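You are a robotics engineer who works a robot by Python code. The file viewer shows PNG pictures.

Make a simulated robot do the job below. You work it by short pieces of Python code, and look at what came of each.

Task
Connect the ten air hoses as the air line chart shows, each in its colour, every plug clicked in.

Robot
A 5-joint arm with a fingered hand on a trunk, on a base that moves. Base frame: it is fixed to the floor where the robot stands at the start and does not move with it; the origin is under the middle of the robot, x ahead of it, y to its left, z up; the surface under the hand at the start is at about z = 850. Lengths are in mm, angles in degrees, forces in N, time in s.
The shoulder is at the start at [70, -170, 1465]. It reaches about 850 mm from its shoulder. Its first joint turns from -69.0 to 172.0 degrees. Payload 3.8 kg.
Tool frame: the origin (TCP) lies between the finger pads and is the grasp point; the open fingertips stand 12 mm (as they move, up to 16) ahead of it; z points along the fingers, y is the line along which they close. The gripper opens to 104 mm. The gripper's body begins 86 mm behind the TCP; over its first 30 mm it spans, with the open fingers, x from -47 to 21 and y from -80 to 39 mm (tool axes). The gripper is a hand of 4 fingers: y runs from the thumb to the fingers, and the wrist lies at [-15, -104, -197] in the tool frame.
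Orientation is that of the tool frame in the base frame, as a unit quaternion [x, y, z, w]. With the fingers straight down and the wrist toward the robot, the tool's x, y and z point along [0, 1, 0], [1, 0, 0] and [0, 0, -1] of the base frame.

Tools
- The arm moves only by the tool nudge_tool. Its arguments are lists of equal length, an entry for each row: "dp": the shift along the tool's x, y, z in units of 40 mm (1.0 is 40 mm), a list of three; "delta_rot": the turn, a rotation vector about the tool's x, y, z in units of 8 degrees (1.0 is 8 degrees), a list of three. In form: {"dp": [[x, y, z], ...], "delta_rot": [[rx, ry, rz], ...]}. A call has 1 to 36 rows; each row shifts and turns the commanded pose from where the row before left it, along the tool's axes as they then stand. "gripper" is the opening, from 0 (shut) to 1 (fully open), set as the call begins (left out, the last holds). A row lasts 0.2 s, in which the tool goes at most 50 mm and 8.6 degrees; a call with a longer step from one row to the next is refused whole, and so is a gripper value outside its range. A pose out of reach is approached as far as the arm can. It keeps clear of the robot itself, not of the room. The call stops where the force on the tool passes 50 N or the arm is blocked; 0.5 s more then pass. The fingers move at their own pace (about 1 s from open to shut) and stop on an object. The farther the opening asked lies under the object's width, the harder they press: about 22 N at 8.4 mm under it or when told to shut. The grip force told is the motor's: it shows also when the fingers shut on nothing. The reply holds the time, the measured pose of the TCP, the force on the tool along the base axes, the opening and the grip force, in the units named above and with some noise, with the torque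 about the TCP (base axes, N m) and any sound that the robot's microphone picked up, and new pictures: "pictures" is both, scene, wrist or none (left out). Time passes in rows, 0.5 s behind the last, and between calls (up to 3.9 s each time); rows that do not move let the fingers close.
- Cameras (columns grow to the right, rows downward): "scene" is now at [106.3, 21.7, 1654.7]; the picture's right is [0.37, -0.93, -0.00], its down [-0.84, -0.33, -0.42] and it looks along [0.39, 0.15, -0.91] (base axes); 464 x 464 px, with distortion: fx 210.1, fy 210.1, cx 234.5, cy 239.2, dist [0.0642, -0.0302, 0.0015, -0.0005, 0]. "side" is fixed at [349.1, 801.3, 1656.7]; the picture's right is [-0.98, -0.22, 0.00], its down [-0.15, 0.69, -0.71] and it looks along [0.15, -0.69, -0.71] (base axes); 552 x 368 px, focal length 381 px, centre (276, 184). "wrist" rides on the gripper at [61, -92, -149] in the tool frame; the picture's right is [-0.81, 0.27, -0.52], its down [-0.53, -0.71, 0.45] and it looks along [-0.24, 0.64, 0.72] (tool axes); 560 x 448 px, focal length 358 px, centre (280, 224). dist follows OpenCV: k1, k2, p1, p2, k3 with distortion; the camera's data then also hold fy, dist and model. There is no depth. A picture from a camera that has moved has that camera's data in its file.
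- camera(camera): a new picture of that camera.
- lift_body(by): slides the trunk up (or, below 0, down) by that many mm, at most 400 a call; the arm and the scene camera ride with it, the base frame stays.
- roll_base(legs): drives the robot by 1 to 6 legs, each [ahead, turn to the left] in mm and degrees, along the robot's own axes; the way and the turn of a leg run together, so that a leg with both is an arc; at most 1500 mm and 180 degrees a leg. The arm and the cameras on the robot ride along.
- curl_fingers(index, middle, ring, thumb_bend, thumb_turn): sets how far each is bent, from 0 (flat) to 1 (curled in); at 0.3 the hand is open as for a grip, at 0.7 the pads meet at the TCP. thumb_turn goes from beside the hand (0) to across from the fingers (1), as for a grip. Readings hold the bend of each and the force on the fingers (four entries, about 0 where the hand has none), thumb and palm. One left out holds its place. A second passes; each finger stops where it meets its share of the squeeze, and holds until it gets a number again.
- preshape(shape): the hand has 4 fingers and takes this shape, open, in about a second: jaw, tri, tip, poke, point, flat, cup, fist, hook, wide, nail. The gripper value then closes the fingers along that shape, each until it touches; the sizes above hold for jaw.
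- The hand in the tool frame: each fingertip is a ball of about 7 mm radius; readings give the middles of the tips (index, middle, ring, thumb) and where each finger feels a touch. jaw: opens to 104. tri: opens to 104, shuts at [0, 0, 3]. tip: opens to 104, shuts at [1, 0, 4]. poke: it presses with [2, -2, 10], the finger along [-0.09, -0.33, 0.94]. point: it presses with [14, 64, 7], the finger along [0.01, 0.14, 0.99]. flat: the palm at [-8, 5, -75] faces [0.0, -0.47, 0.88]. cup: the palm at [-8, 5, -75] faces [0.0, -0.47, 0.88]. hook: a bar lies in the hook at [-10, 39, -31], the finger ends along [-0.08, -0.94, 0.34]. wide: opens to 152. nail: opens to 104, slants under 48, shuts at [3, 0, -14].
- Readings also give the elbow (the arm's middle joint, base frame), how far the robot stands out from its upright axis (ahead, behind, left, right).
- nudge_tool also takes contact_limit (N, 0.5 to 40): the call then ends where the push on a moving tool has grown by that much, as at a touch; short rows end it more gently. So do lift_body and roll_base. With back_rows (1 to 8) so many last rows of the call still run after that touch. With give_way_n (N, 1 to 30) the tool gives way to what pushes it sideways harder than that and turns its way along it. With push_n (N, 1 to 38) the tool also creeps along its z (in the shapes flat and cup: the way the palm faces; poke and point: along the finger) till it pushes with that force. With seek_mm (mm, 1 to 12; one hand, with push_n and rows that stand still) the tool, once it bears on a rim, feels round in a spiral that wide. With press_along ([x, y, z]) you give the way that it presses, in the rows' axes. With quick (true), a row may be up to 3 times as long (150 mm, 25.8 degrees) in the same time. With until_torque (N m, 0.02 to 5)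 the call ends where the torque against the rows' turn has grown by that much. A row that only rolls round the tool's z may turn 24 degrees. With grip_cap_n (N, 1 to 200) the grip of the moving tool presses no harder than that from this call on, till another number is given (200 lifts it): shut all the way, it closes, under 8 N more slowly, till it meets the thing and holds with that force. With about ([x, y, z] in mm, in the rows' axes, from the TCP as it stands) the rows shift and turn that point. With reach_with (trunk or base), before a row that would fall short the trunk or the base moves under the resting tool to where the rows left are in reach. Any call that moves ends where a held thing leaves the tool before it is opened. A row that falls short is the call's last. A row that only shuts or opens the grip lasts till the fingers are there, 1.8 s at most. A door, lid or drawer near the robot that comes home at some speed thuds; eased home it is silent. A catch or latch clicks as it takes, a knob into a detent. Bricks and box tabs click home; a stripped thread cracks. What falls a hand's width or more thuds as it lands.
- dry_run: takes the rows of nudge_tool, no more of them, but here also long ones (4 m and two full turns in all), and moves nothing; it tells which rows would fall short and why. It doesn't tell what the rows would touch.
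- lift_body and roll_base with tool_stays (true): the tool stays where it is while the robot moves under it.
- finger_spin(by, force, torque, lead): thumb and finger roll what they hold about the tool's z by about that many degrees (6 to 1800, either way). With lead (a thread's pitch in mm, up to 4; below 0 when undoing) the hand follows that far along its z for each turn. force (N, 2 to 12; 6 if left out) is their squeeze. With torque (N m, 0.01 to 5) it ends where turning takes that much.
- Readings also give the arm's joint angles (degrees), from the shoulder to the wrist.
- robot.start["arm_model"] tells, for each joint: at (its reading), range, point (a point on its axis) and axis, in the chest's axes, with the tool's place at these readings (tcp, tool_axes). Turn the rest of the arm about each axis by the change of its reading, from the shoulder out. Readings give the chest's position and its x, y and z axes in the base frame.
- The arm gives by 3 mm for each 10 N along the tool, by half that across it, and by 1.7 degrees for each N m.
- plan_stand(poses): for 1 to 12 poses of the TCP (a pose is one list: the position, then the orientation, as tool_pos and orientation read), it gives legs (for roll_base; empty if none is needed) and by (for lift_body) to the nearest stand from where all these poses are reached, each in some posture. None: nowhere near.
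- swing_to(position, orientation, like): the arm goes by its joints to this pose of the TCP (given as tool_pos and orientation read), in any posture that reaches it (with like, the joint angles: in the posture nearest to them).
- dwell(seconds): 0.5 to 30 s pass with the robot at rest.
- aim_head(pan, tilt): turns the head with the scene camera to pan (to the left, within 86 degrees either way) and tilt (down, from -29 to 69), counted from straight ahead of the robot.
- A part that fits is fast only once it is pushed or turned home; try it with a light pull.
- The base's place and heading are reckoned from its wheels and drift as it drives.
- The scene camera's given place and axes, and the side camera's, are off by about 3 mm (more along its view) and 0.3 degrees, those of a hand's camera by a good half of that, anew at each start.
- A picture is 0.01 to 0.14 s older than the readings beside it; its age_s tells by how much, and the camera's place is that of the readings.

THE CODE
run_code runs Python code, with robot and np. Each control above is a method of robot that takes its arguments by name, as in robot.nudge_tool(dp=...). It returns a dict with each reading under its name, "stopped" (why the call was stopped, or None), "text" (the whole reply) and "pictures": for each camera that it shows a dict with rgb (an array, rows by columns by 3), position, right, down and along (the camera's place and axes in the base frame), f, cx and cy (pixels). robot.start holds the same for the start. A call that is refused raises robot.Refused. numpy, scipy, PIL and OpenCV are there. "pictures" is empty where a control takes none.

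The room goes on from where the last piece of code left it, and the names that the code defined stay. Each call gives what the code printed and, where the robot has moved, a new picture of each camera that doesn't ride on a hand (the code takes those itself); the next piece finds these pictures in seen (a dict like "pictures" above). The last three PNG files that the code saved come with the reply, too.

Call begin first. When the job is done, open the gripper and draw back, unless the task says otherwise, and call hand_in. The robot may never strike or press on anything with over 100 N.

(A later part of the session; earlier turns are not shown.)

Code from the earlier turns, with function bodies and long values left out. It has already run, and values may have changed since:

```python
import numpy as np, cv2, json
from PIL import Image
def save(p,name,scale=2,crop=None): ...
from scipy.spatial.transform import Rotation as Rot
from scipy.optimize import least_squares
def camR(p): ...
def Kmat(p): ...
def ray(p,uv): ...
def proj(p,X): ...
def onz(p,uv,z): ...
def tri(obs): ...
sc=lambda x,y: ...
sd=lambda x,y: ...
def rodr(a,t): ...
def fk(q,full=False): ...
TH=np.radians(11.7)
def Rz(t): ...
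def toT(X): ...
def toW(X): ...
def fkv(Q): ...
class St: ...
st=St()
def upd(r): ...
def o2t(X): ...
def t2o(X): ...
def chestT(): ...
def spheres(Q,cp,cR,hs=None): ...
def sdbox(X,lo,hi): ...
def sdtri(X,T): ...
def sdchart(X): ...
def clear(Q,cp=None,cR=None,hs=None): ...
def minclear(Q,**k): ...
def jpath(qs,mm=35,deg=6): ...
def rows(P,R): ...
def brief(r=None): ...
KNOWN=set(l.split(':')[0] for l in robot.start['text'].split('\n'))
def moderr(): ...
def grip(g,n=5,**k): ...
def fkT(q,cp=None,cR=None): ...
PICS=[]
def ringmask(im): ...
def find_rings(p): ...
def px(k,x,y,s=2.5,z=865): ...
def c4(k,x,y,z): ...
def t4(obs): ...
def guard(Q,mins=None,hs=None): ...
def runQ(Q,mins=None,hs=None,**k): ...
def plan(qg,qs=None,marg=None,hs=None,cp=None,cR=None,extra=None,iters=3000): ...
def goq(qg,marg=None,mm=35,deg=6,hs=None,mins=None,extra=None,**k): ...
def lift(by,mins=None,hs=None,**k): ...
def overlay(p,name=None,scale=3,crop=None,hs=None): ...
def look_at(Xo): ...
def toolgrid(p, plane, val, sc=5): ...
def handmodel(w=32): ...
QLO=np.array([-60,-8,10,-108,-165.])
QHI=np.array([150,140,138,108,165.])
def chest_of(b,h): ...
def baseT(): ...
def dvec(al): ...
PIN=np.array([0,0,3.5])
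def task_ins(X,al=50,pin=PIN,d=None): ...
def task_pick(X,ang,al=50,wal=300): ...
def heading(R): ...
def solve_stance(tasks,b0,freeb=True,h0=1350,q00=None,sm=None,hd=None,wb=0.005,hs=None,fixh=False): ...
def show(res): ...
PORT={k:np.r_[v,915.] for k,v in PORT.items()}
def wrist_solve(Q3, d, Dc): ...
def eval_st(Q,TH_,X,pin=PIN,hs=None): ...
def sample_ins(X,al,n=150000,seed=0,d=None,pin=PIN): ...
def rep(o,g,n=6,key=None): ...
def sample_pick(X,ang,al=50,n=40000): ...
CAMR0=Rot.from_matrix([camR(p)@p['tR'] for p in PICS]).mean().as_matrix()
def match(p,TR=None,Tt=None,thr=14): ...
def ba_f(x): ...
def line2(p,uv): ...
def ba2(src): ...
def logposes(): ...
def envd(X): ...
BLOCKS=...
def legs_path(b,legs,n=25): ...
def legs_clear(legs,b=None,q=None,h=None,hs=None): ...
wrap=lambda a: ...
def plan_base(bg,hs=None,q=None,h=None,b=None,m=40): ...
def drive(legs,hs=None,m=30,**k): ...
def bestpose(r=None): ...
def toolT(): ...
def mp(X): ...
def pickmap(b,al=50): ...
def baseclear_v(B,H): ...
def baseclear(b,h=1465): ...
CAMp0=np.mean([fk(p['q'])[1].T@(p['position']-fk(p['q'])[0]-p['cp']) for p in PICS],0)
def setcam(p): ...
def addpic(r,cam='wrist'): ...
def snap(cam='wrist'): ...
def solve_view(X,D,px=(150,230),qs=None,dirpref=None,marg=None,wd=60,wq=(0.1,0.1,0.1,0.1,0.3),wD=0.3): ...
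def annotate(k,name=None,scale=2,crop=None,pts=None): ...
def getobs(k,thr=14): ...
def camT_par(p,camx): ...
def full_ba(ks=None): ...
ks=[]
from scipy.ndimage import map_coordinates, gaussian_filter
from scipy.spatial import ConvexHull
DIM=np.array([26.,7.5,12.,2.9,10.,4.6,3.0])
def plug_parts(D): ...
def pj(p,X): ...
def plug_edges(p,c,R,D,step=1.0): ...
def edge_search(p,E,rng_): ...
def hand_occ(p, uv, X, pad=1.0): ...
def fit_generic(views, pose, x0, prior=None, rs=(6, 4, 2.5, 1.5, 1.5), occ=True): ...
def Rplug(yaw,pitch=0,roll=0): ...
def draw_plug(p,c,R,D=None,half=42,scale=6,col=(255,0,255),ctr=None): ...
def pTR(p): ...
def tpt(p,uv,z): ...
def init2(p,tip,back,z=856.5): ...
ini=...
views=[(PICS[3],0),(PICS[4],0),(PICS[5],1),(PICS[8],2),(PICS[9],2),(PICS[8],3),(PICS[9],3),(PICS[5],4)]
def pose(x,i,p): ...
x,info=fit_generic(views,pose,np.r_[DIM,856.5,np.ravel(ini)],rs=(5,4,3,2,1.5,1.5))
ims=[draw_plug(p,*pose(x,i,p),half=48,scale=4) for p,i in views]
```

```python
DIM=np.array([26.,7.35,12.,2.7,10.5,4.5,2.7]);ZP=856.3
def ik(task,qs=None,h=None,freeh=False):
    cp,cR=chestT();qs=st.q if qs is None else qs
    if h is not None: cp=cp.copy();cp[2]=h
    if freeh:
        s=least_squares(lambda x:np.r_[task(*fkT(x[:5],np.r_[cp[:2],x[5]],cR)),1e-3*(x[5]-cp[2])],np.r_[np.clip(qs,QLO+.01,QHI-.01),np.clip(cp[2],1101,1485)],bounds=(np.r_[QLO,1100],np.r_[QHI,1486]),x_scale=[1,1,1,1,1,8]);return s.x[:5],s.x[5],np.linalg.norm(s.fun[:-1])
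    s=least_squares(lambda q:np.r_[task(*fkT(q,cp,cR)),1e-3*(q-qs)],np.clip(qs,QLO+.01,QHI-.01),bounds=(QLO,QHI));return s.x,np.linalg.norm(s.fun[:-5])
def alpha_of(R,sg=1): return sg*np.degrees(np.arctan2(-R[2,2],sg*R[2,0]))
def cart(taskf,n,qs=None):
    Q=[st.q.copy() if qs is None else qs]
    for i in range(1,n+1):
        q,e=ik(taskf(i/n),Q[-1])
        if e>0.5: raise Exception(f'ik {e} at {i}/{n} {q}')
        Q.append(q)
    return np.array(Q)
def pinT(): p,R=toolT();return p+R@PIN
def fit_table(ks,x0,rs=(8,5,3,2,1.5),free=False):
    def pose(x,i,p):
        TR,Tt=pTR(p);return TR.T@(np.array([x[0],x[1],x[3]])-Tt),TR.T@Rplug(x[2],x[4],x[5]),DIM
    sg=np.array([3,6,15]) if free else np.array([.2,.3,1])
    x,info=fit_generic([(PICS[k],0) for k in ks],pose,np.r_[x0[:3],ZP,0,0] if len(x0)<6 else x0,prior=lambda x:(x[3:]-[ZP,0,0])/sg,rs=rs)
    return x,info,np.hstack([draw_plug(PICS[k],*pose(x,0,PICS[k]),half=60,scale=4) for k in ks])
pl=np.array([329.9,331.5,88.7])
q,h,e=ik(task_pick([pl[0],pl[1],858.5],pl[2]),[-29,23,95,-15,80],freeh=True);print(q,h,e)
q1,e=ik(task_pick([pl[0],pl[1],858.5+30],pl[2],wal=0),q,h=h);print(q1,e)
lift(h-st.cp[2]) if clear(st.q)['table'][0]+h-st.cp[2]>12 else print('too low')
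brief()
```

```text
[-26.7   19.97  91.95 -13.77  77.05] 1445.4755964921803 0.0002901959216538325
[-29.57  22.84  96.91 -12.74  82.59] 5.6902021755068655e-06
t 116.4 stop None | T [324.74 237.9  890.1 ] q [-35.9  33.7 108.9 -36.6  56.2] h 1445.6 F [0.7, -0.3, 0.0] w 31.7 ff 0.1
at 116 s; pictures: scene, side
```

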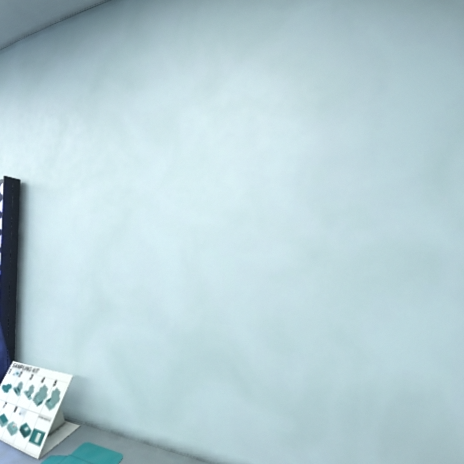

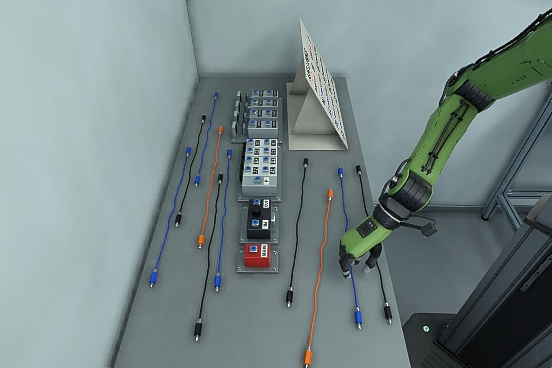

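```python
def settle(task,n=2,tol=0.5,mins=None,**k):
    for i in range(n):
        q,e=ik(task)
        if np.linalg.norm(task(*toolT())[:3])<tol and np.linalg.norm(task(*toolT())[3:6])<4: break
        runQ(jpath([st.q,q],10,3),mins=mins,**k)
    return task(*toolT())
tk=task_pick([pl[0],pl[1],858.5+30],pl[2],wal=0)
goq(q1,mm=20,marg={'table':20});print(tk(*toolT()));print(settle(tk));brief()
k=snap();x,info,im=fit_table([k],pl);print(x,info,alpha_of(toolT()[1]),st.tips)
Image.fromarray(im).save('a.png');annotate(k,'b.png');look_at(st.p);
```

```text
[ 0.71 -0.94  0.37 -0.02 -0.64 -0.98  0.  ]
[-0.88  0.2  -0.52  0.    0.22  0.34  0.  ]
t 119.5 stop None | T [329.53 328.81 890.7 ] q [-29.6  22.5  96.7 -12.2  82.4] h 1445.6 F [0.0, 0.6, -0.4] w 31.7 ff 0.0 
[331.44 330.8   94.97 856.3   -0.     0.16] {'inl': 0.54, 'n': 50, 'sd': array([0.26, 0.21, 1.14, 0.14, 0.21, 0.96])} 45.428213988246554 [[ -0.3  21.8   3.9]
 [ -7.9  -4.  -46.7]
 [-24.8  -6.7 -55.1]
 [  0.1 -24.2   3.3]]
at 122 s; pictures: scene, side, a.png, b.png
```

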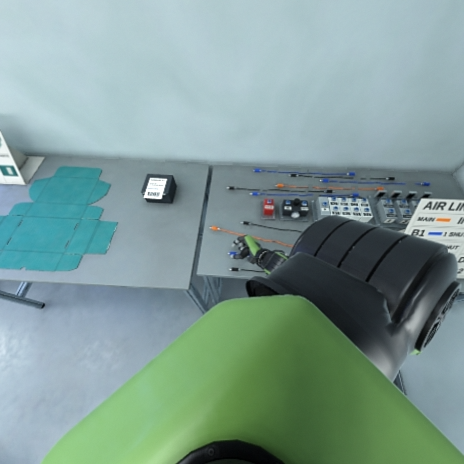

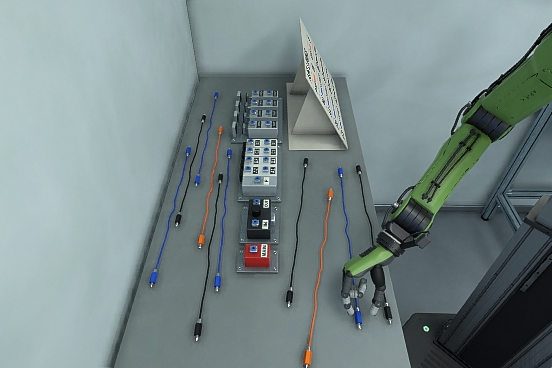

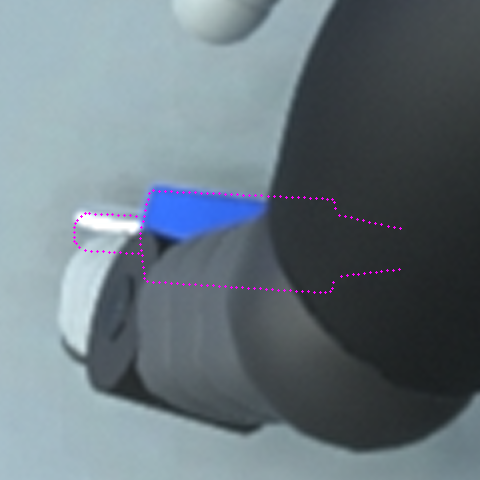

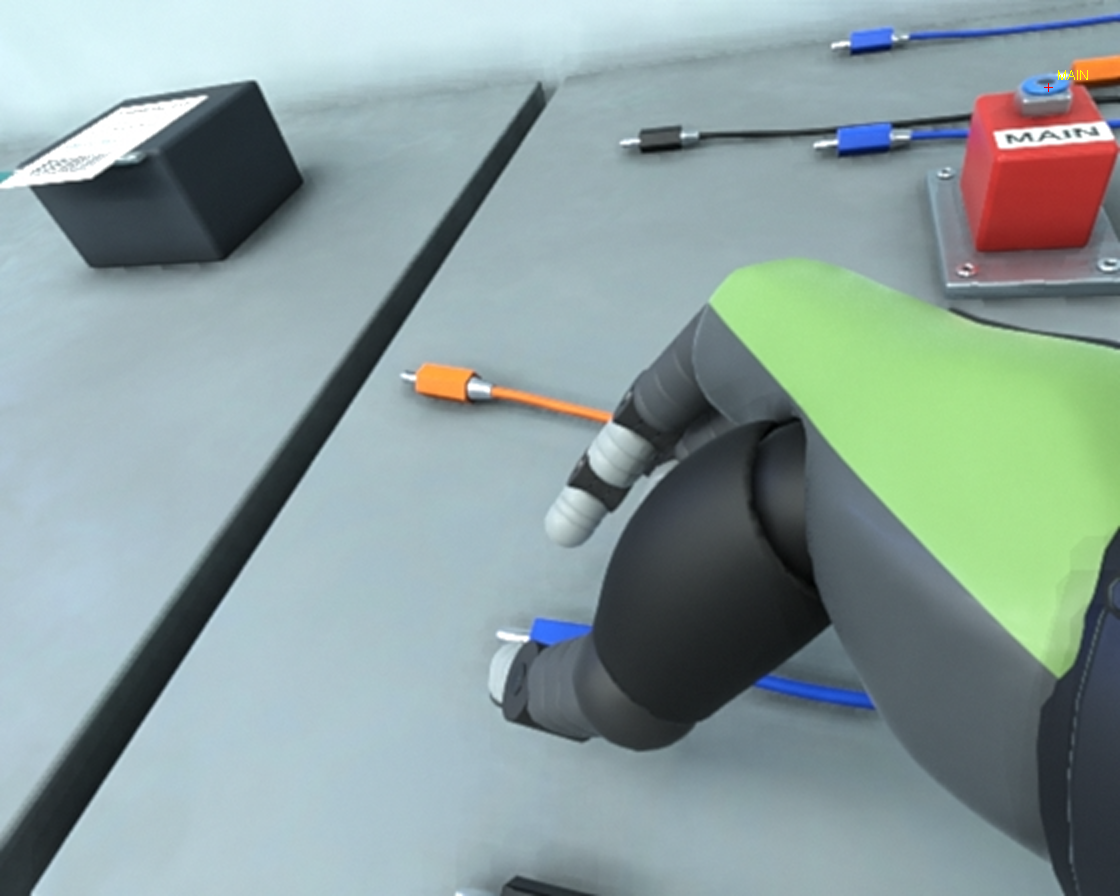

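```python
pl=np.array([330.3,331.2,88.8])
PM={'table':-6,'blocks':2}
def pk(z): return task_pick([pl[0],pl[1],z],pl[2],wal=0)
z0=pinT()[2];runQ(cart(lambda s:pk(z0+(863-z0)*s),4),mins=PM);print(settle(pk(863),mins=PM));brief()
z0=pinT()[2];r=runQ(cart(lambda s:pk(z0+(855-z0)*s),10),mins=PM,contact_limit=2.0);brief();print(pinT(),r['finger forces'],alpha_of(toolT()[1]));print(r['text'])
k=snap();annotate(k,'a.png',4,(160,180,400,400));
```

```text
[-1.19 -0.95 -0.04 -0.   -0.2  -0.59  0.  ]
t 123.7 stop None | T [328.41 327.29 865.9 ] q [-27.3  20.3  93.1 -14.2  77.6] h 1445.6 F [0.4, -0.5, 0.3] w 31.7 ff 0.0 
t 125.5 stop stopped in row 6: the force on the tool changed by as much as was asked; the commanded pose now lies on the row's line, as far along as the tool got | T [330.33 328.75 862.3 ] q [-26.8  20.   92.5 -14.3  77. ] h 1445.6 F [0.6, 0.1, 0.4] w 31.8 ff 0.0 
   >> ['touch: [-, -, -, [-6.1, -24.1, 11.0]]', "stopped in row 6: the force on the tool changed by as much as was asked; the commanded pose now lies on the row's line, as far along as the tool got"]
t 125.5 stop stopped in row 6: the force on the tool changed by as much as was asked; the commanded pose now lies on the row's line, as far along as the tool got | T [330.33 328.75 862.3 ] q [-26.8  20.   92.5 -14.3  77. ] h 1445.6 F [0.6, 0.1, 0.4] w 31.8 ff 0.0 
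   >> ['touch: [-, -, -, [-6.1, -24.1, 11.0]]', "stopped in row 6: the force on the tool changed by as much as was asked; the commanded pose now lies on the row's line, as far along as the tool got"]
[330.35 331.42 860.25] [0.0, 0.1, 0.0, 0.1, 0.2, 0.0] 50.100363124338045
time_s: 125.5
tool_pos: [259.2, 383.8, 862.4]
orientation: [0.604, 0.72, 0.219, -0.261]
force: [0.6, 0.1, 0.4]
ft_torque: [0.01, 0.03, 0.0]
width: 31.8
finger_force: 0.0
shape: tip
bend: [0.58, 0.93, 0.95, 0.58, 1.0]
finger forces: [0.0, 0.1, 0.0, 0.1, 0.2, 0.0]
fingertips: [[-0.3, 21.8, 3.9], [-7.9, -4.0, -46.7], [-24.8, -6.7, -55.1], [-0.7, -22.3, 2.6]]
touch: [-, -, -, [-6.1, -24.1, 11.0]]
joint angles: [-26.8, 20.0, 0.0, 92.5, 0.0, -14.3, 77.0]
elbow: [34.7, 30.4, 1149.8]
joints allow a turn about the tool's z of: [0.0, 0.0]
trunk travel left (down, up): [-898.0, 42.0]
robot x, y, heading: [-174.6, 229.1, 55.5]
stands out: [401.0, 272.0, 309.0, 357.0]
chest position: [-172.9, 231.2, 1445.6]
chest axes: [[0.5668, 0.8238, 0.0001], [-0.8238, 0.5668, 0.0002], [0.0001, -0.0002, 1.0]]
head pan, tilt: [-40.9, 61.4]
stopped in row 6: the force on the tool changed by as much as was asked; the commanded pose now lies on the row's line, as far along as the tool got
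at 126 s; pictures: scene, side, a.png
```

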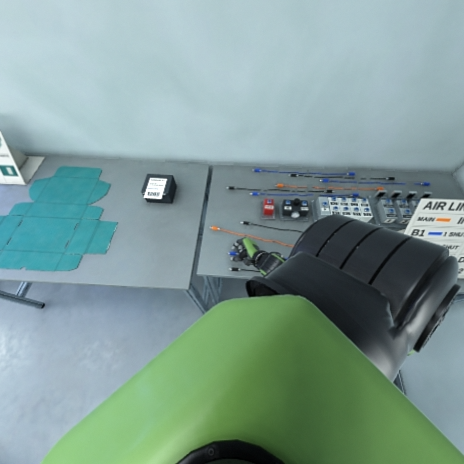

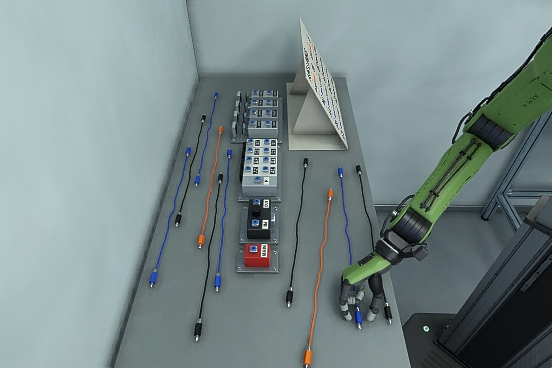

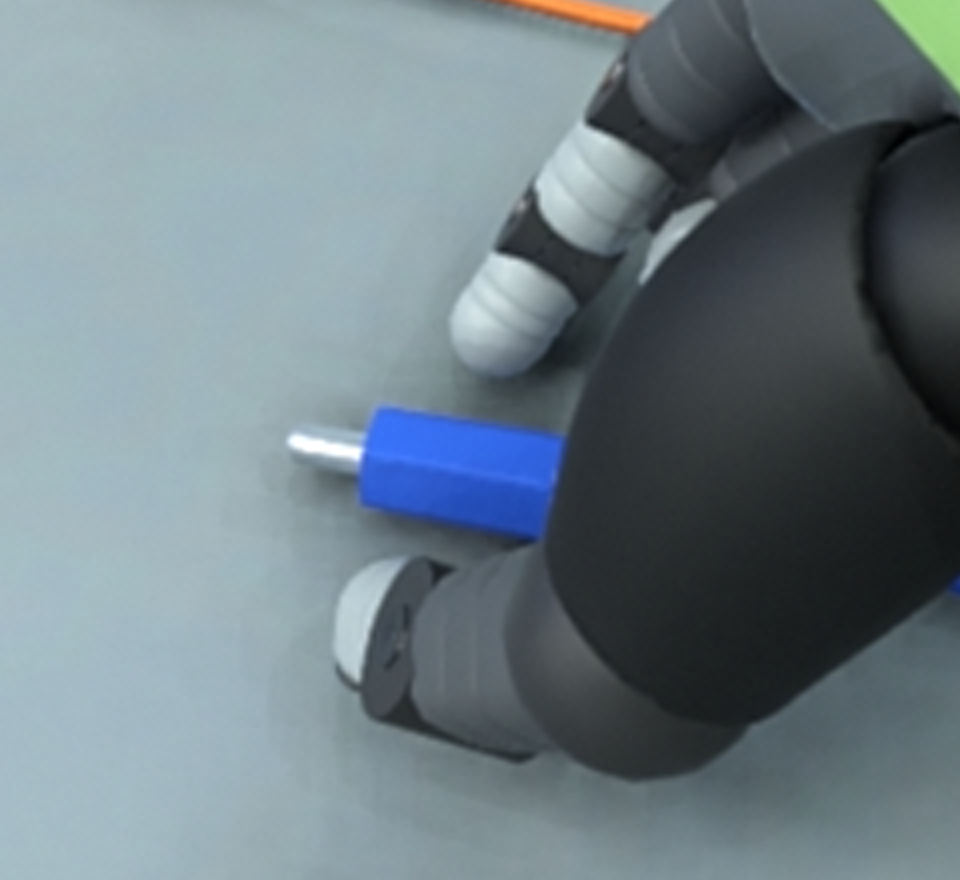

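```python
def task_pick(X,ang,al=50,wal=300,tilt=3.3):
    D=np.array([np.cos(np.radians(ang)),np.sin(np.radians(ang)),0]);Y=np.cross(D,[0,0,1])*np.sign(al)*np.cos(np.radians(tilt))-np.array([0,0,np.sin(np.radians(tilt))])
    return lambda p,R: np.r_[p+R@PIN-X,300*(R[:,1]-Y),wal*(R@dvec(al))[2]]
runQ(cart(lambda s:pk(862),1),mins=PM);grip(0.24,3);print(settle(pk(862),mins=PM),alpha_of(toolT()[1]));print(st.tips[[0,3]],st.r['width'])
z0=pinT()[2];r=runQ(cart(lambda s:pk(z0+(855-z0)*s),10),mins=PM,contact_limit=2.0);print(pinT(),r['finger forces'],alpha_of(toolT()[1]))
r=grip(0,8);brief();print(r['text']);print(pinT())
k=snap();annotate(k,'a.png',4,(160,180,400,400));
```

```text
Traceback (most recent call last):
  File "code39", line 5, in <module>
    runQ(cart(lambda s:pk(862),1),mins=PM);grip(0.24,3);print(settle(pk(862),mins=PM),alpha_of(toolT()[1]));print(st.tips[[0,3]],st.r['width'])
    ~~~~^^^^^^^^^^^^^^^^^^^^^^^^^^^^^^^^^^
  File "code14", line 12, in runQ
    guard(Q,mins,hs);r=_runQ(Q,**k)
                       ~~~~~^^^^^^^
  File "code7", line 11, in runQ
    r=upd(robot.nudge_tool(dp=dp[i:i+36],delta_rot=dr[i:i+36],**k))
          ~~~~~~~~~~~~~~~~^^^^^^^^^^^^^^^^^^^^^^^^^^^^^^^^^^^^^^^^
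Refused: row 1 steps farther than a row can; nothing moved
at 126 s; pictures: scene, side
```

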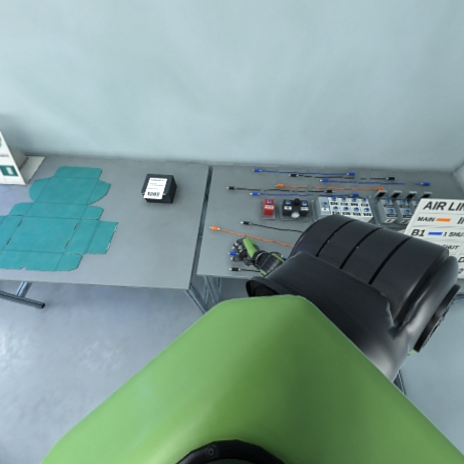

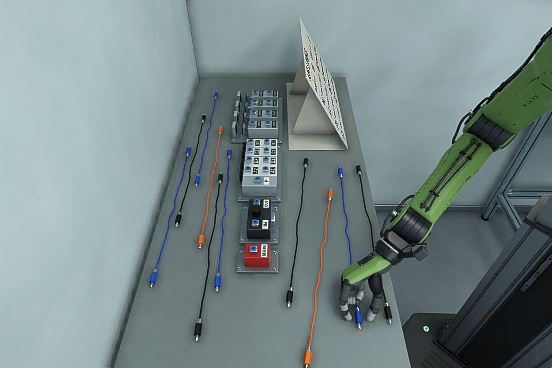

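```python
def pickerr(R,ang):
    y=R[:,1];return dict(al=round(alpha_of(R),1),tilt=round(-np.degrees(np.arcsin(y[2])),1),yaw=round(wrap(np.degrees(np.arctan2(y[1],y[0]))+90-ang),1))
def task_pick(X,ang,al=50,wal=60,tilt=3.3,wt=150,wy=60):
    def f(p,R):
        y=R[:,1];return np.r_[p+R@PIN-X,wt*(y[2]+np.sin(np.radians(tilt))),wy*np.radians(wrap(np.degrees(np.arctan2(y[1],y[0]))+90*np.sign(al)-ang)),wal*(R@dvec(al))[2]]
    return f
def hard(task,w=10): 
    def f(p,R): r=task(p,R);return np.r_[w*r[:3],r[3:]]
    return f
X=np.array([pl[0],pl[1],859])
q,h,e=ik(hard(task_pick(X,pl[2])),freeh=True);cp,cR=chestT();print(q,h,e,pickerr(fkT(q)[1],pl[2]))
for hh in [st.cp[2],1420,1460,1480]:
    q,e=ik(hard(task_pick(X,pl[2])),h=hh);print(hh,q,e,pickerr(fkT(q)[1],pl[2]))
```

```text
[-38.1   48.91 132.3  -45.56 108.11] 1257.0207896702116 0.005504187679714911 {'al': np.float64(50.0), 'tilt': np.float64(3.3), 'yaw': np.float64(-0.0)}
1445.6 [-26.51  19.78  93.54 -18.23  79.69] 3.114220881176118 {'al': np.float64(50.5), 'tilt': np.float64(2.9), 'yaw': np.float64(-2.7)}
1420 [-28.61  21.99  99.79 -22.3   82.  ] 2.838812815341199 {'al': np.float64(50.3), 'tilt': np.float64(2.9), 'yaw': np.float64(-2.5)}
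1460 [-25.22  18.66  89.82 -15.85  78.51] 3.26698050010768 {'al': np.float64(50.6), 'tilt': np.float64(2.9), 'yaw': np.float64(-2.9)}
1480 [-23.26  17.24  84.36 -12.41  77.  ] 3.47960779391427 {'al': np.float64(50.7), 'tilt': np.float64(2.8), 'yaw': np.float64(-3.0)}
at 126 s; pictures: none, as the robot has not moved
```

```python
def cart(taskf,n,qs=None,tol=0.5):
    Q=[st.q.copy() if qs is None else qs]
    for i in range(1,n+1):
        t=taskf(i/n);q,e=ik(hard(t),Q[-1]);e=np.linalg.norm(t(*fkT(q))[:3])
        if e>tol: raise Exception(f'ik {e} at {i}/{n} {q}')
        Q.append(q)
    return jpath(Q,40,5)
def settle(task,n=2,tol=0.5,mins=None,**k):
    for i in range(n):
        q,e=ik(hard(task))
        if np.linalg.norm(task(*toolT())[:3])<tol and np.abs(q-st.q).max()<1: break
        runQ(jpath([st.q,q],10,3),mins=mins,**k)
    return task(*toolT())
def pk(z): return task_pick([pl[0],pl[1],z],pl[2])
runQ(cart(lambda s:pk(862.5),1),mins=PM);grip(0.24,3);print(settle(pk(862.5),mins=PM),pickerr(toolT()[1],pl[2]));print(st.tips[[0,3]],st.r['width'])
z0=pinT()[2];r=runQ(cart(lambda s:pk(z0+(855-z0)*s),10),mins=PM,contact_limit=2.0);print(pinT(),r['finger forces'],pickerr(toolT()[1],pl[2]))
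r=grip(0,8);brief();print(r['text']);print(pinT())
k=snap();annotate(k,'a.png',4,(160,180,400,400));
```

```text
[ 0.52  0.66  0.84  1.28 -2.8  -0.27] {'al': np.float64(50.3), 'tilt': np.float64(2.8), 'yaw': np.float64(-2.7)}
[[  0.2  19.    3.7]
 [  0.3 -20.4   3.2]] 23.7
t 130.1 stop stopped in row 6: the force on the tool changed by as much as was asked; the commanded pose now lies on the row's line, as far along as the tool got | T [330.55 328.81 862.9 ] q [-26.6  20.   94.1 -18.8  79.9] h 1445.6 F [-0.2, -0.9, 1.4] w 21.0 ff 0.1 
   >> ['touch: [[-5.3, 19.8, 12.6], -, -, -]', "stopped in row 6: the force on the tool changed by as much as was asked; the commanded pose now lies on the row's line, as far along as the tool got"]
[330.75 331.12 861.16] [2.3, 0.1, 0.0, 0.1, 0.0, 0.0] {'al': np.float64(50.6), 'tilt': np.float64(2.9), 'yaw': np.float64(-2.8)}
t 132.5 stop None | T [330.29 329.57 863.3 ] q [-26.7  20.   94.3 -18.8  79.9] h 1445.6 F [0.6, 0.6, 5.6] w 5.7 ff 21.8 
   >> ['mean force: [0.46, 0.66, 3.54]', 'touch: [[0.3, 4.9, 4.4], -, -, [-2.4, -5.7, 3.8]]']
time_s: 132.5
tool_pos: [259.0, 384.6, 863.4]
orientation: [0.628, 0.701, 0.205, -0.27]
force: [0.6, 0.6, 5.6]
mean force: [0.46, 0.66, 3.54]
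ft_torque: [-0.03, 0.0, -0.03]
width: 5.7
finger_force: 21.8
shape: tip
bend: [0.7, 1.0, 1.0, 0.67, 1.0]
finger forces: [21.0, 0.0, 0.1, 0.0, 17.9, 0.0]
fingertips: [[2.0, 8.7, 2.2], [-7.7, -2.2, -58.4], [-25.0, -4.4, -66.2], [-1.5, -10.2, 1.6]]
touch: [[0.3, 4.9, 4.4], -, -, [-2.4, -5.7, 3.8]]
joint angles: [-26.7, 20.0, 0.0, 94.3, 0.0, -18.8, 79.9]
elbow: [34.6, 35.2, 1144.6]
joints allow a turn about the tool's z of: [30.0, 0.0]
trunk travel left (down, up): [-898.0, 42.0]
robot x, y, heading: [-174.6, 229.1, 55.5]
stands out: [391.0, 272.0, 309.0, 356.0]
chest position: [-173.2, 231.2, 1445.6]
chest axes: [[0.5669, 0.8238, 0.0002], [-0.8238, 0.5669, 0.0], [-0.0001, -0.0002, 1.0]]
head pan, tilt: [-40.9, 61.4]
[330.43 331.59 861.89]
at 133 s; pictures: scene, side, a.png
```

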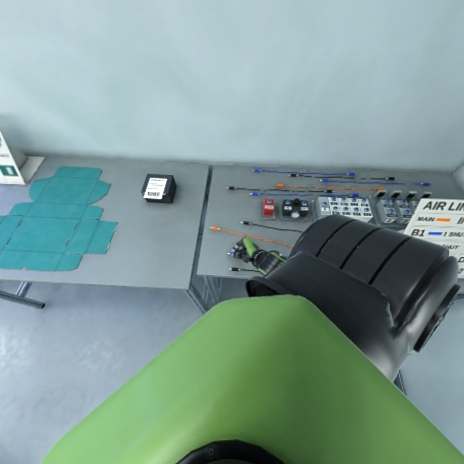

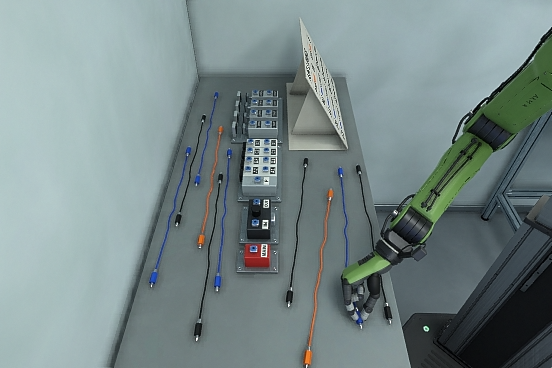

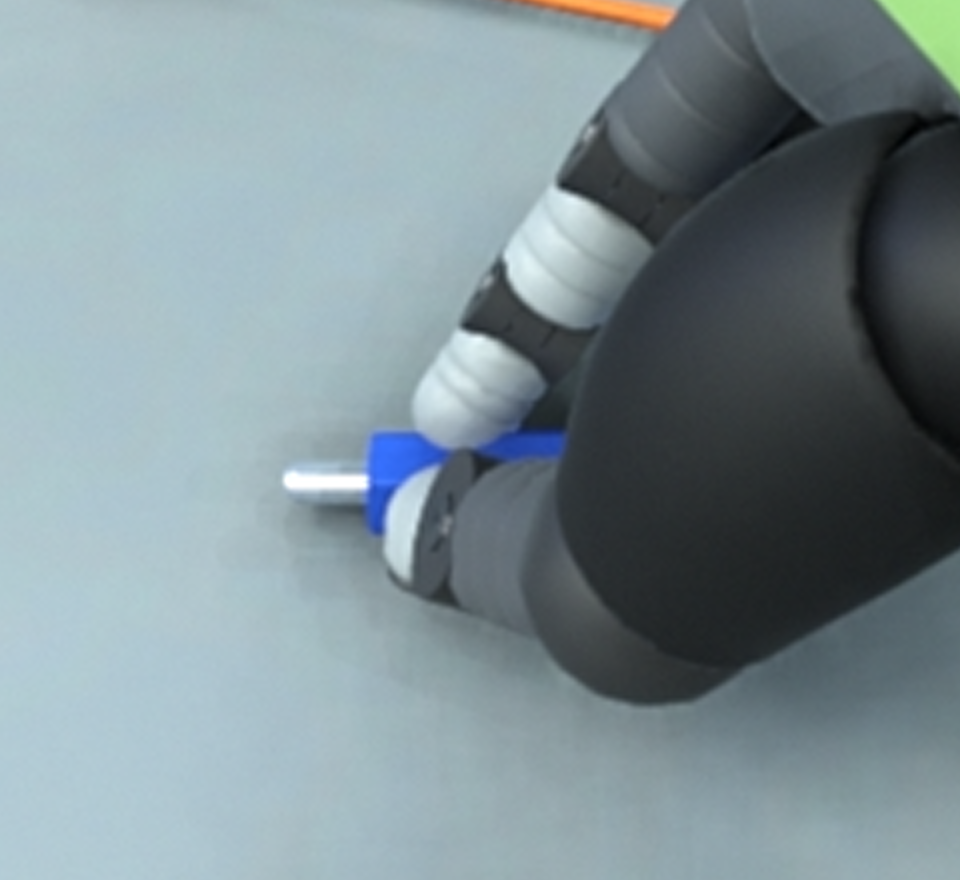

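```python
HANDS=handmodel(14)
z0=pinT()[2];r=runQ(cart(lambda s:pk(z0+25*s),6),mins=PM);brief();print(r['finger forces'],st.tips[[0,3]])
k=snap();annotate(k,'a.png',4,(160,180,400,400));save(robot.camera(camera='side')['pictures']['side'],'b.png',8,(310,260,410,350))
```

```text
t 134.3 stop None | T [328.49 328.71 887.3 ] q [-28.7  22.  100.3 -23.2  82. ] h 1445.6 F [-0.3, 0.6, -0.2] w 7.4 ff 9.8 
   >> ['touch: [[-1.8, 3.9, 7.1], -, -, [-2.2, -5.3, 7.1]]']
[5.7, 0.0, 0.0, 0.0, 5.9, 0.0] [[ 2.5  5.7  2.6]
 [ 1.1 -5.6  1.1]]
at 135 s; pictures: scene, side, a.png, b.png
```

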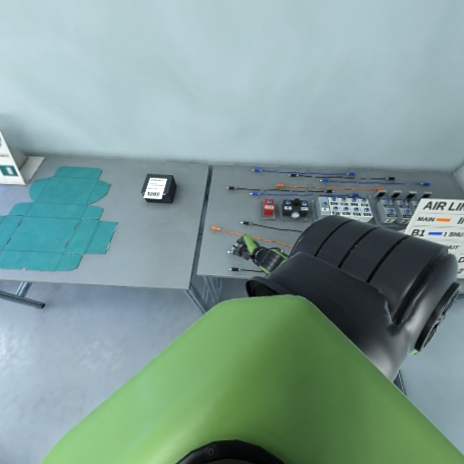

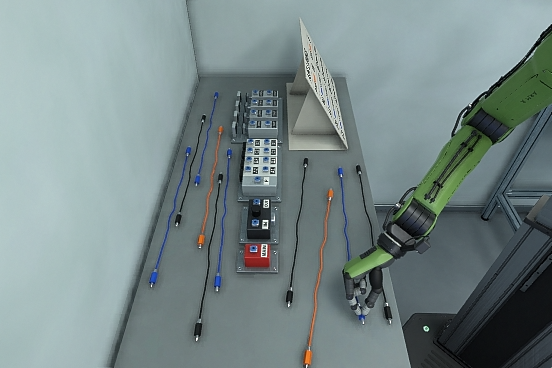

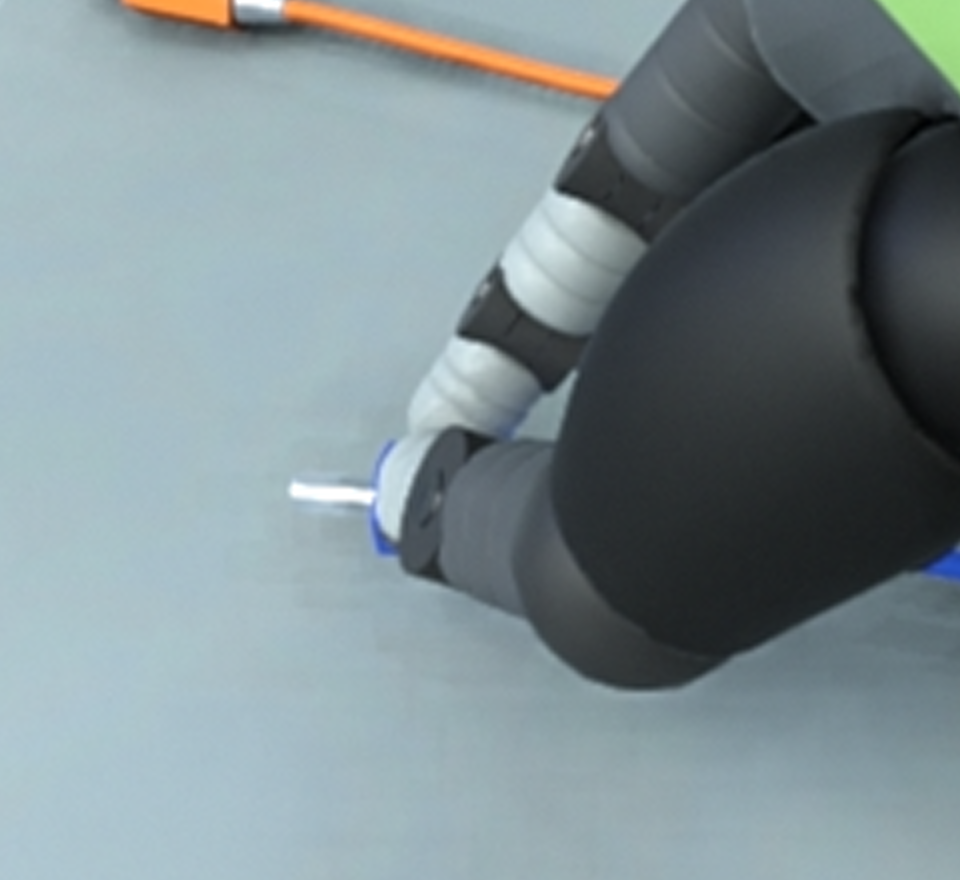

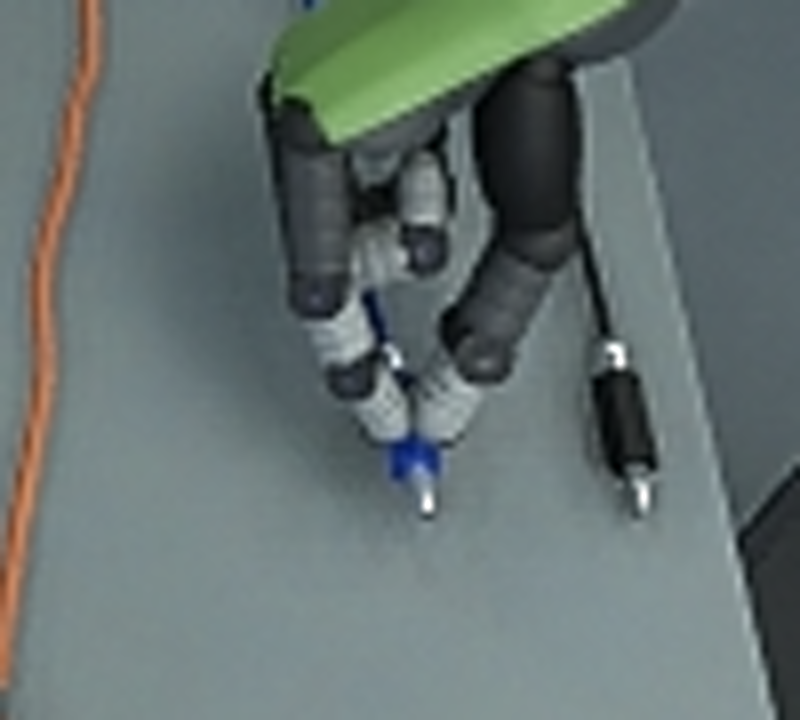

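```python
z0=pinT()[2];r=runQ(cart(lambda s:pk(z0+(866-z0)*s),6),mins=PM);brief()
z0=pinT()[2];r=runQ(cart(lambda s:pk(z0+(860-z0)*s),6),mins=PM,contact_limit=2.0);print(pinT())
grip(0.3,4);HANDS=handmodel(32)
z0=pinT()[2];r=runQ(cart(lambda s:pk(z0+12*s),2),mins=PM);k=snap();x,info,im=fit_table([k],pl);print(x,info);Image.fromarray(im).save('a.png')
z0=pinT()[2];r=runQ(cart(lambda s:pk(z0+50*s),2),mins=PM)
for al in(90,80):
  for qs in([-20,40,100,-60,50],[-40,90,100,-40,90],[-10,10,100,-80,10]):
    q,h,e=ik(hard(task_pick([x[0],x[1],859],x[2],al=al,tilt=0)),qs,freeh=True);cp,cR=chestT();cp[2]=h;print(al,q,h,e,pickerr(fkT(q)[1],x[2]),minclear(q,cp=cp,cR=cR))
```

```text
t 136.2 stop None | T [329.98 329.02 868.8 ] q [-27.1  20.4  95.2 -18.8  80.5] h 1445.6 F [-1.0, -0.9, 0.8] w 7.5 ff 11.0 
   >> ['touch: [[-2.4, 3.9, 7.1], -, -, [-1.5, -4.5, 7.2]]']
t 137.0 stop stopped in row 2: the force on the tool changed by as much as was asked; the commanded pose now lies on the row's line, as far along as the tool got | T [329.41 328.73 868.2 ] q [-27.2  20.4  95.4 -19.2  80.4] h 1445.6 F [0.2, 0.4, 0.5] w 6.2 ff 15.0 
   >> ['touch: [[0.1, 4.0, 7.9], -, -, [-0.1, -4.9, 6.8]]', "stopped in row 2: the force on the tool changed by as much as was asked; the commanded pose now lies on the row's line, as far along as the tool got"]
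[330.08 331.23 866.54]
[332.26 330.46  91.44 856.3   -0.01  -0.01] {'inl': 0.94, 'n': 95, 'sd': array([0.13, 0.13, 0.46, 0.14, 0.21, 0.68])}
90 [-12.97  24.84 138.   -96.09  52.52] 1245.3515705264208 7.375781132881144 {'al': np.float64(85.0), 'tilt': np.float64(1.2), 'yaw': np.float64(4.0)} {'table': 1, 'chart': 296, 'back': 469, 'right': 743, 'blocks': 141}
90 [-12.97  24.84 138.   -96.09  52.52] 1245.351583276534 7.375781133199999 {'al': np.float64(85.0), 'tilt': np.float64(1.2), 'yaw': np.float64(4.0)} {'table': 1, 'chart': 296, 'back': 469, 'right': 743, 'blocks': 141}
90 [-12.97  24.84 138.   -96.09  52.52] 1245.3516084212104 7.375781133925774 {'al': np.float64(85.0), 'tilt': np.float64(1.2), 'yaw': np.float64(4.0)} {'table': 1, 'chart': 296, 'back': 469, 'right': 743, 'blocks': 141}
80 [-16.87  26.76 138.   -89.94  61.06] 1250.980681213585 0.473634497670121 {'al': np.float64(79.7), 'tilt': np.float64(0.1), 'yaw': np.float64(0.3)} {'table': 1, 'chart': 286, 'back': 472, 'right': 722, 'blocks': 140}
80 [-16.87  26.76 138.   -89.94  61.06] 1250.9806812754812 0.4736344976954561 {'al': np.float64(79.7), 'tilt': np.float64(0.1), 'yaw': np.float64(0.3)} {'table': 1, 'chart': 286, 'back': 472, 'right': 722, 'blocks': 140}
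80 [-16.87  26.76 138.   -89.94  61.06] 1250.9806812631184 0.47363449769043675 {'al': np.float64(79.7), 'tilt': np.float64(0.1), 'yaw': np.float64(0.3)} {'table': 1, 'chart': 286, 'back': 472, 'right': 722, 'blocks': 140}
at 141 s; pictures: scene, side, a.png
```

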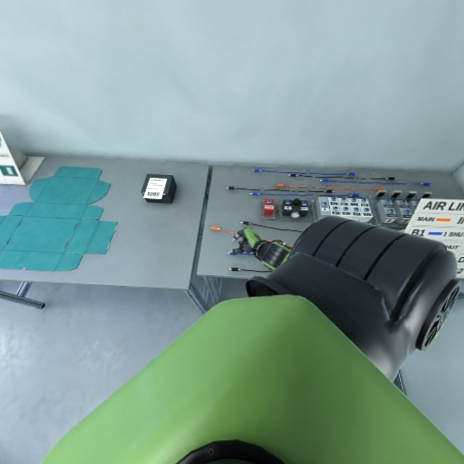

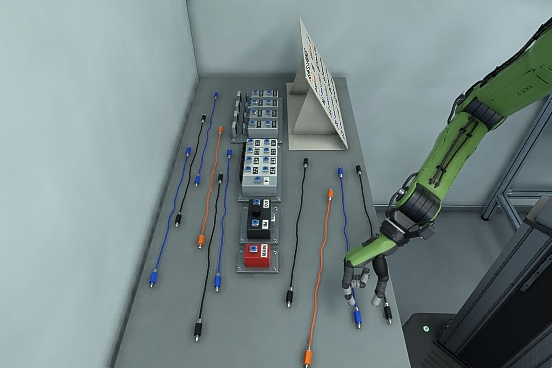

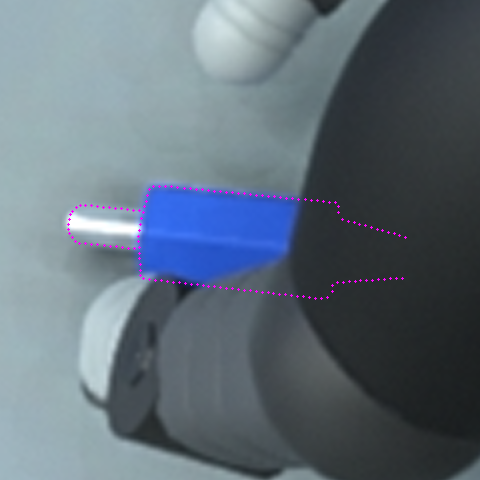

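```python
x0=init2(PICS[8],(222,205),(241,248));x,info,im=fit_table([8],x0);print(x,info);Image.fromarray(im).save('a.png');plk=x[:3].copy()
for al in(90,70,60):
  for qs in([-20,40,100,-60,50],):
    q,h,e=ik(hard(task_pick([x[0],x[1],859],x[2],al=al,tilt=0)),qs,freeh=True);cp,cR=chestT();cp[2]=h;print(al,q,h,e,pickerr(fkT(q)[1],x[2]),minclear(q,cp=cp,cR=cR))
for al in(90,):
    show(solve_stance([task_pick([332,330.5,859],91,al=al,tilt=0,wy=300,wt=300,wal=300),task_pick([332,330.5,859],91,al=45,tilt=0,wy=300,wt=300,wal=300)],baseT(),q00=[[-20,40,100,-60,50],[-27,25,91,-13,83]],h0=1350))
    show(solve_stance([task_pick([332,330.5,859],91,al=al,tilt=0,wy=300,wt=300,wal=300),task_pick([332,330.5,859],91,al=45,tilt=0,wy=0,wt=300,wal=300)],baseT(),q00=[[-20,40,100,-60,50],[-27,25,91,-13,83]],h0=1350))
```

```text
[479.51 284.18  83.85 856.29   0.01  -3.89] {'inl': 0.73, 'n': 121, 'sd': array([0.18, 0.32, 1.  , 0.14, 0.21, 2.03])}
90 [ -3.16  30.85  99.52 -74.25  58.29] 1352.8750041448982 0.0011993886827930112 {'al': np.float64(90.0), 'tilt': np.float64(0.0), 'yaw': np.float64(0.0)} {'table': 1, 'chart': 314, 'back': 326, 'right': 758, 'blocks': 34}
70 [ -4.77  25.29  69.8  -30.5   69.07] 1485.9999999999918 3.2610925923894785 {'al': np.float64(71.3), 'tilt': np.float64(-0.6), 'yaw': np.float64(-2.4)} {'table': 0, 'chart': 366, 'back': 328, 'right': 772, 'blocks': 20}
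60 [ -6.9   25.88  66.92 -19.05  78.09] 1485.9999999999998 6.487594426817484 {'al': np.float64(61.3), 'tilt': np.float64(-1.2), 'yaw': np.float64(-5.3)} {'table': 0, 'chart': 355, 'back': 331, 'right': 762, 'blocks': 12}
base [-175.29  275.47   49.78] cost 0.0 [107.21 675.47 356.77 691.62 385.  ]
    q [-17.  35. 126. -89.  66.] h 1293 err 0.0 hd 1 [1, 314, 473, 737, 145]
    q [-26.  29.  81.  -0.  91.] h 1450 err 0.0 hd 44 [1, 362, 472, 717, 124]
base [-158.4   260.46   60.29] cost 0.0 [100.78 660.46 320.3  664.28 385.  ]
    q [-31.  44. 126. -84.  87.] h 1322 err 0.0 hd 1 [1, 288, 473, 718, 145]
    q [-39.  43.  83.  13.  99.] h 1411 err 0.0 hd 66 [1, 306, 446, 691, 102]
at 141 s; pictures: a.png
```

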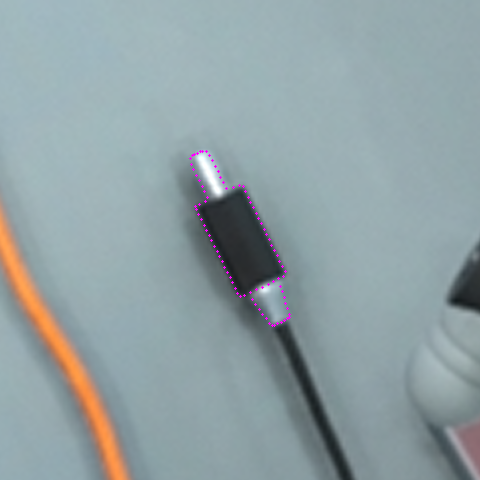

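```python
def goto(q,h,**k):
    dh=h-st.cp[2]
    if dh>1: lift(dh)
    goq(q,**k)
    if dh<-1: lift(h-st.cp[2],mins=k.get('mins'))
pl=plk
def pk(z,al=90): return task_pick([pl[0],pl[1],z],pl[2],al=al,tilt=0)
q,h,e=ik(hard(pk(859)),[-3,31,100,-74,58],freeh=True);q1,e=ik(hard(pk(885)),q,h=h)
goto(q1,h);print(settle(pk(885)));brief()
k=snap();x,info,im=fit_table([k],pl);print(x,info);Image.fromarray(im).save('a.png');annotate(k,'b.png')
```

```text
[ 0.09  0.08 -0.59  0.94 -1.14 -1.39]
t 145.1 stop None | T [478.82 284.81 888.5 ] q [ -2.1  31.9 103.4 -80.3  58.3] h 1352.9 F [0.5, 1.2, 0.7] w 31.5 ff 0.1 
[479.33 283.55  82.61 856.28  -0.03   0.63] {'inl': 0.93, 'n': 137, 'sd': array([0.1 , 0.18, 0.32, 0.15, 0.23, 1.01])}
at 145 s; pictures: scene, side, a.png, b.png
```

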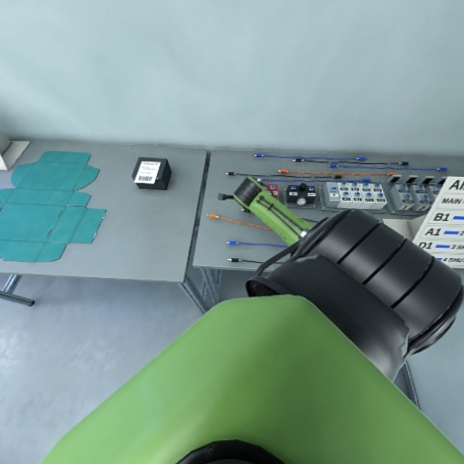

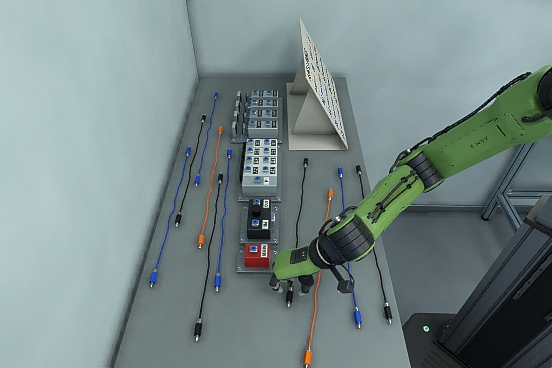

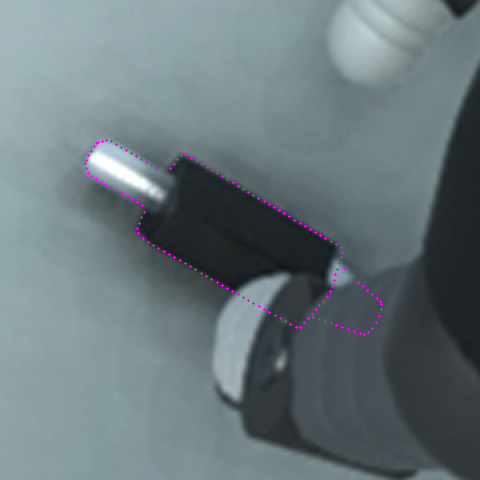

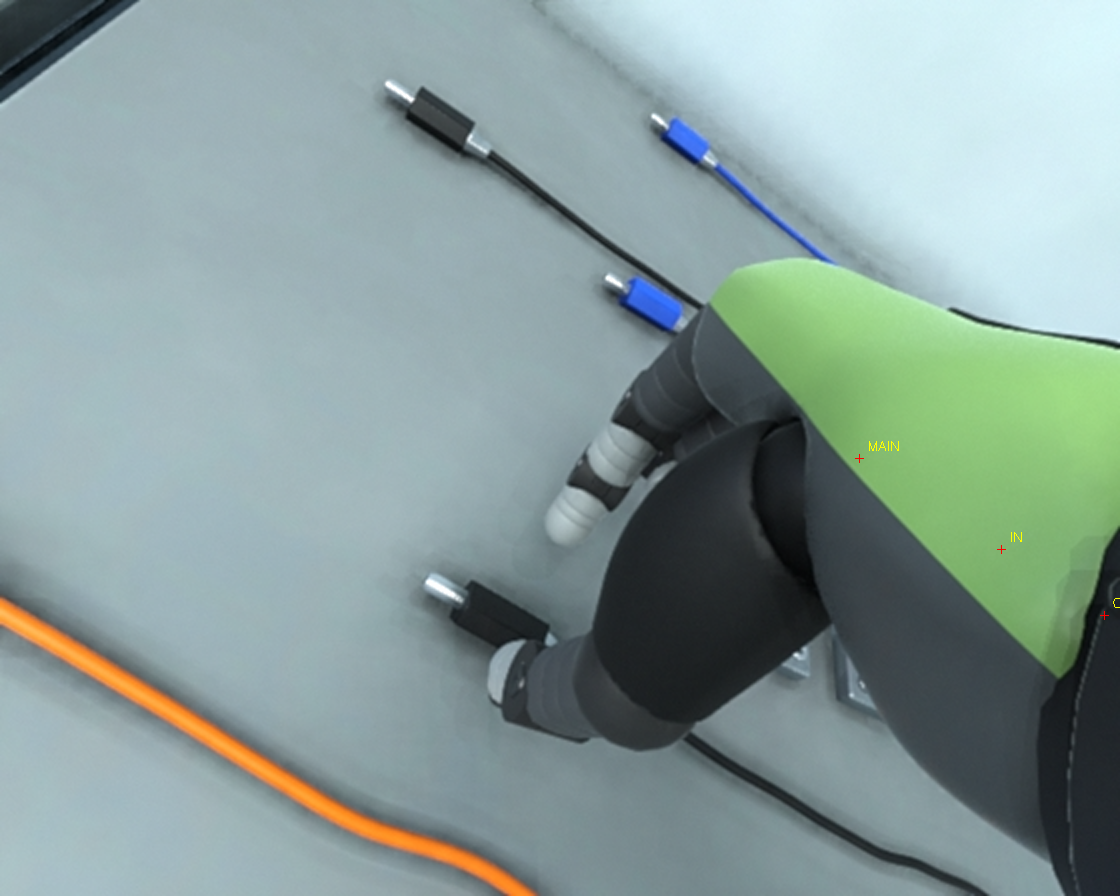

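```python
KNOWN|={'touch','mean force'}
pl=x[:3].copy()
def state():
    r=st.r;print('  pin',pinT(),'F',r['force'],r.get('mean force'),'w',r['width'],'ff',r['finger_force'],r['finger forces'],'tips',st.tips[[0,3]].tolist(),'touch',r.get('touch'),'h',st.cp[2])
grip(0.25,3)
z0=pinT()[2];runQ(cart(lambda s:pk(z0+(863-z0)*s),4),mins=PM);print(settle(pk(863),mins=PM));state()
z0=pinT()[2];r=runQ(cart(lambda s:pk(z0+(854-z0)*s),12),mins=PM,contact_limit=3.0);state();print(pickerr(toolT()[1],pl[2]))
r=grip(0.2,3);state()
r=grip(0.14,3);state()
r=grip(0.0,6);state()
k=snap();ia=annotate(k,None,4,(180,200,380,380))
z0=pinT()[2];r=runQ(cart(lambda s:pk(z0+20*s),6),mins=PM);state();grip(0,10);state()
k=snap();ib=annotate(k,None,4,(180,200,380,380));Image.fromarray(np.hstack([ia,ib])).save('a.png');save(robot.camera(camera='side')['pictures']['side'],'b.png',8,(250,240,350,330))
```

```text
[0.31 0.15 0.01 0.56 0.15 0.6 ]
  pin [479.64 283.7  863.01] F [-0.7, -0.1, -0.1] None w 23.8 ff 0.0 [0.1, 0.1, 0.1, 0.1, 0.0, 0.0] tips [[0.6, 19.3, 4.3], [0.0, -19.9, 2.9]] touch None h 1352.9
t 151.3 stop stopped in row 8: the force on the tool changed by as much as was asked; the commanded pose now lies on the row's line, as far along as the tool got | T [479.19 283.11 862.5 ] q [ -3.   30.9  99.3 -74.7  59.1] h 1352.9 F [-0.2, 0.3, 0.7] w 24.5 ff 0.0 
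   >> ["stopped in row 8: the force on the tool changed by as much as was asked; the commanded pose now lies on the row's line, as far along as the tool got"]
  pin [479.87 283.04 858.77] F [-0.2, 0.3, 0.7] None w 24.5 ff 0.0 [0.4, 0.1, 0.1, 0.0, 0.0, 0.0] tips [[0.6, 19.3, 4.3], [0.0, -19.9, 2.9]] touch [[2.3, 21.7, 12.7], None, None, None] h 1352.9
{'al': np.float64(89.9), 'tilt': np.float64(0.2), 'yaw': np.float64(0.3)}
  pin [478.57 283.59 858.44] F [-0.8, 0.3, 0.7] [0.1, -0.07, 0.58] w 22.3 ff 0.1 [0.1, 0.0, 0.0, 0.0, 0.0, 0.0] tips [[-0.6, 17.8, 4.5], [-0.3, -18.4, 2.5]] touch None h 1352.9
  pin [478.51 283.26 859.76] F [0.4, 0.0, 2.6] [-0.14, -0.14, 1.26] w 12.1 ff 2.3 [2.7, 0.0, 0.0, 0.1, 2.0, 0.0] tips [[1.0, 12.4, 3.7], [-0.3, -11.7, 3.1]] touch [[1.1, 6.2, 6.1], None, None, [0.4, -6.0, 6.5]] h 1353.0
  pin [478.54 283.29 859.58] F [0.8, 0.6, 2.8] [0.26, 0.07, 2.78] w 12.9 ff 5.5 [3.5, 0.0, 0.1, 0.1, 3.9, 0.0] tips [[0.3, 12.0, 2.6], [-0.3, -11.7, 3.1]] touch [[0.8, 6.9, 6.3], None, None, [1.0, -6.4, 6.2]] h 1352.9
  pin [479.78 282.65 877.92] F [1.0, 0.5, -0.7] None w 12.1 ff 5.0 [2.6, 0.0, 0.0, 0.1, 2.7, 0.0] tips [[1.3, 11.1, 3.1], [-0.3, -10.4, 2.9]] touch [[-0.3, 6.7, 6.2], None, None, [0.4, -5.8, 6.1]] h 1352.9
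  pin [479.99 283.03 878.01] F [-0.7, 0.7, -0.3] [0.15, -0.03, -0.24] w 11.1 ff 5.2 [0.0, 0.0, 0.1, 0.1, 0.1, 0.0] tips [[1.5, 10.4, 3.3], [-0.4, -9.2, 1.3]] touch None h 1352.9
at 160 s; pictures: scene, side, a.png, b.png
```

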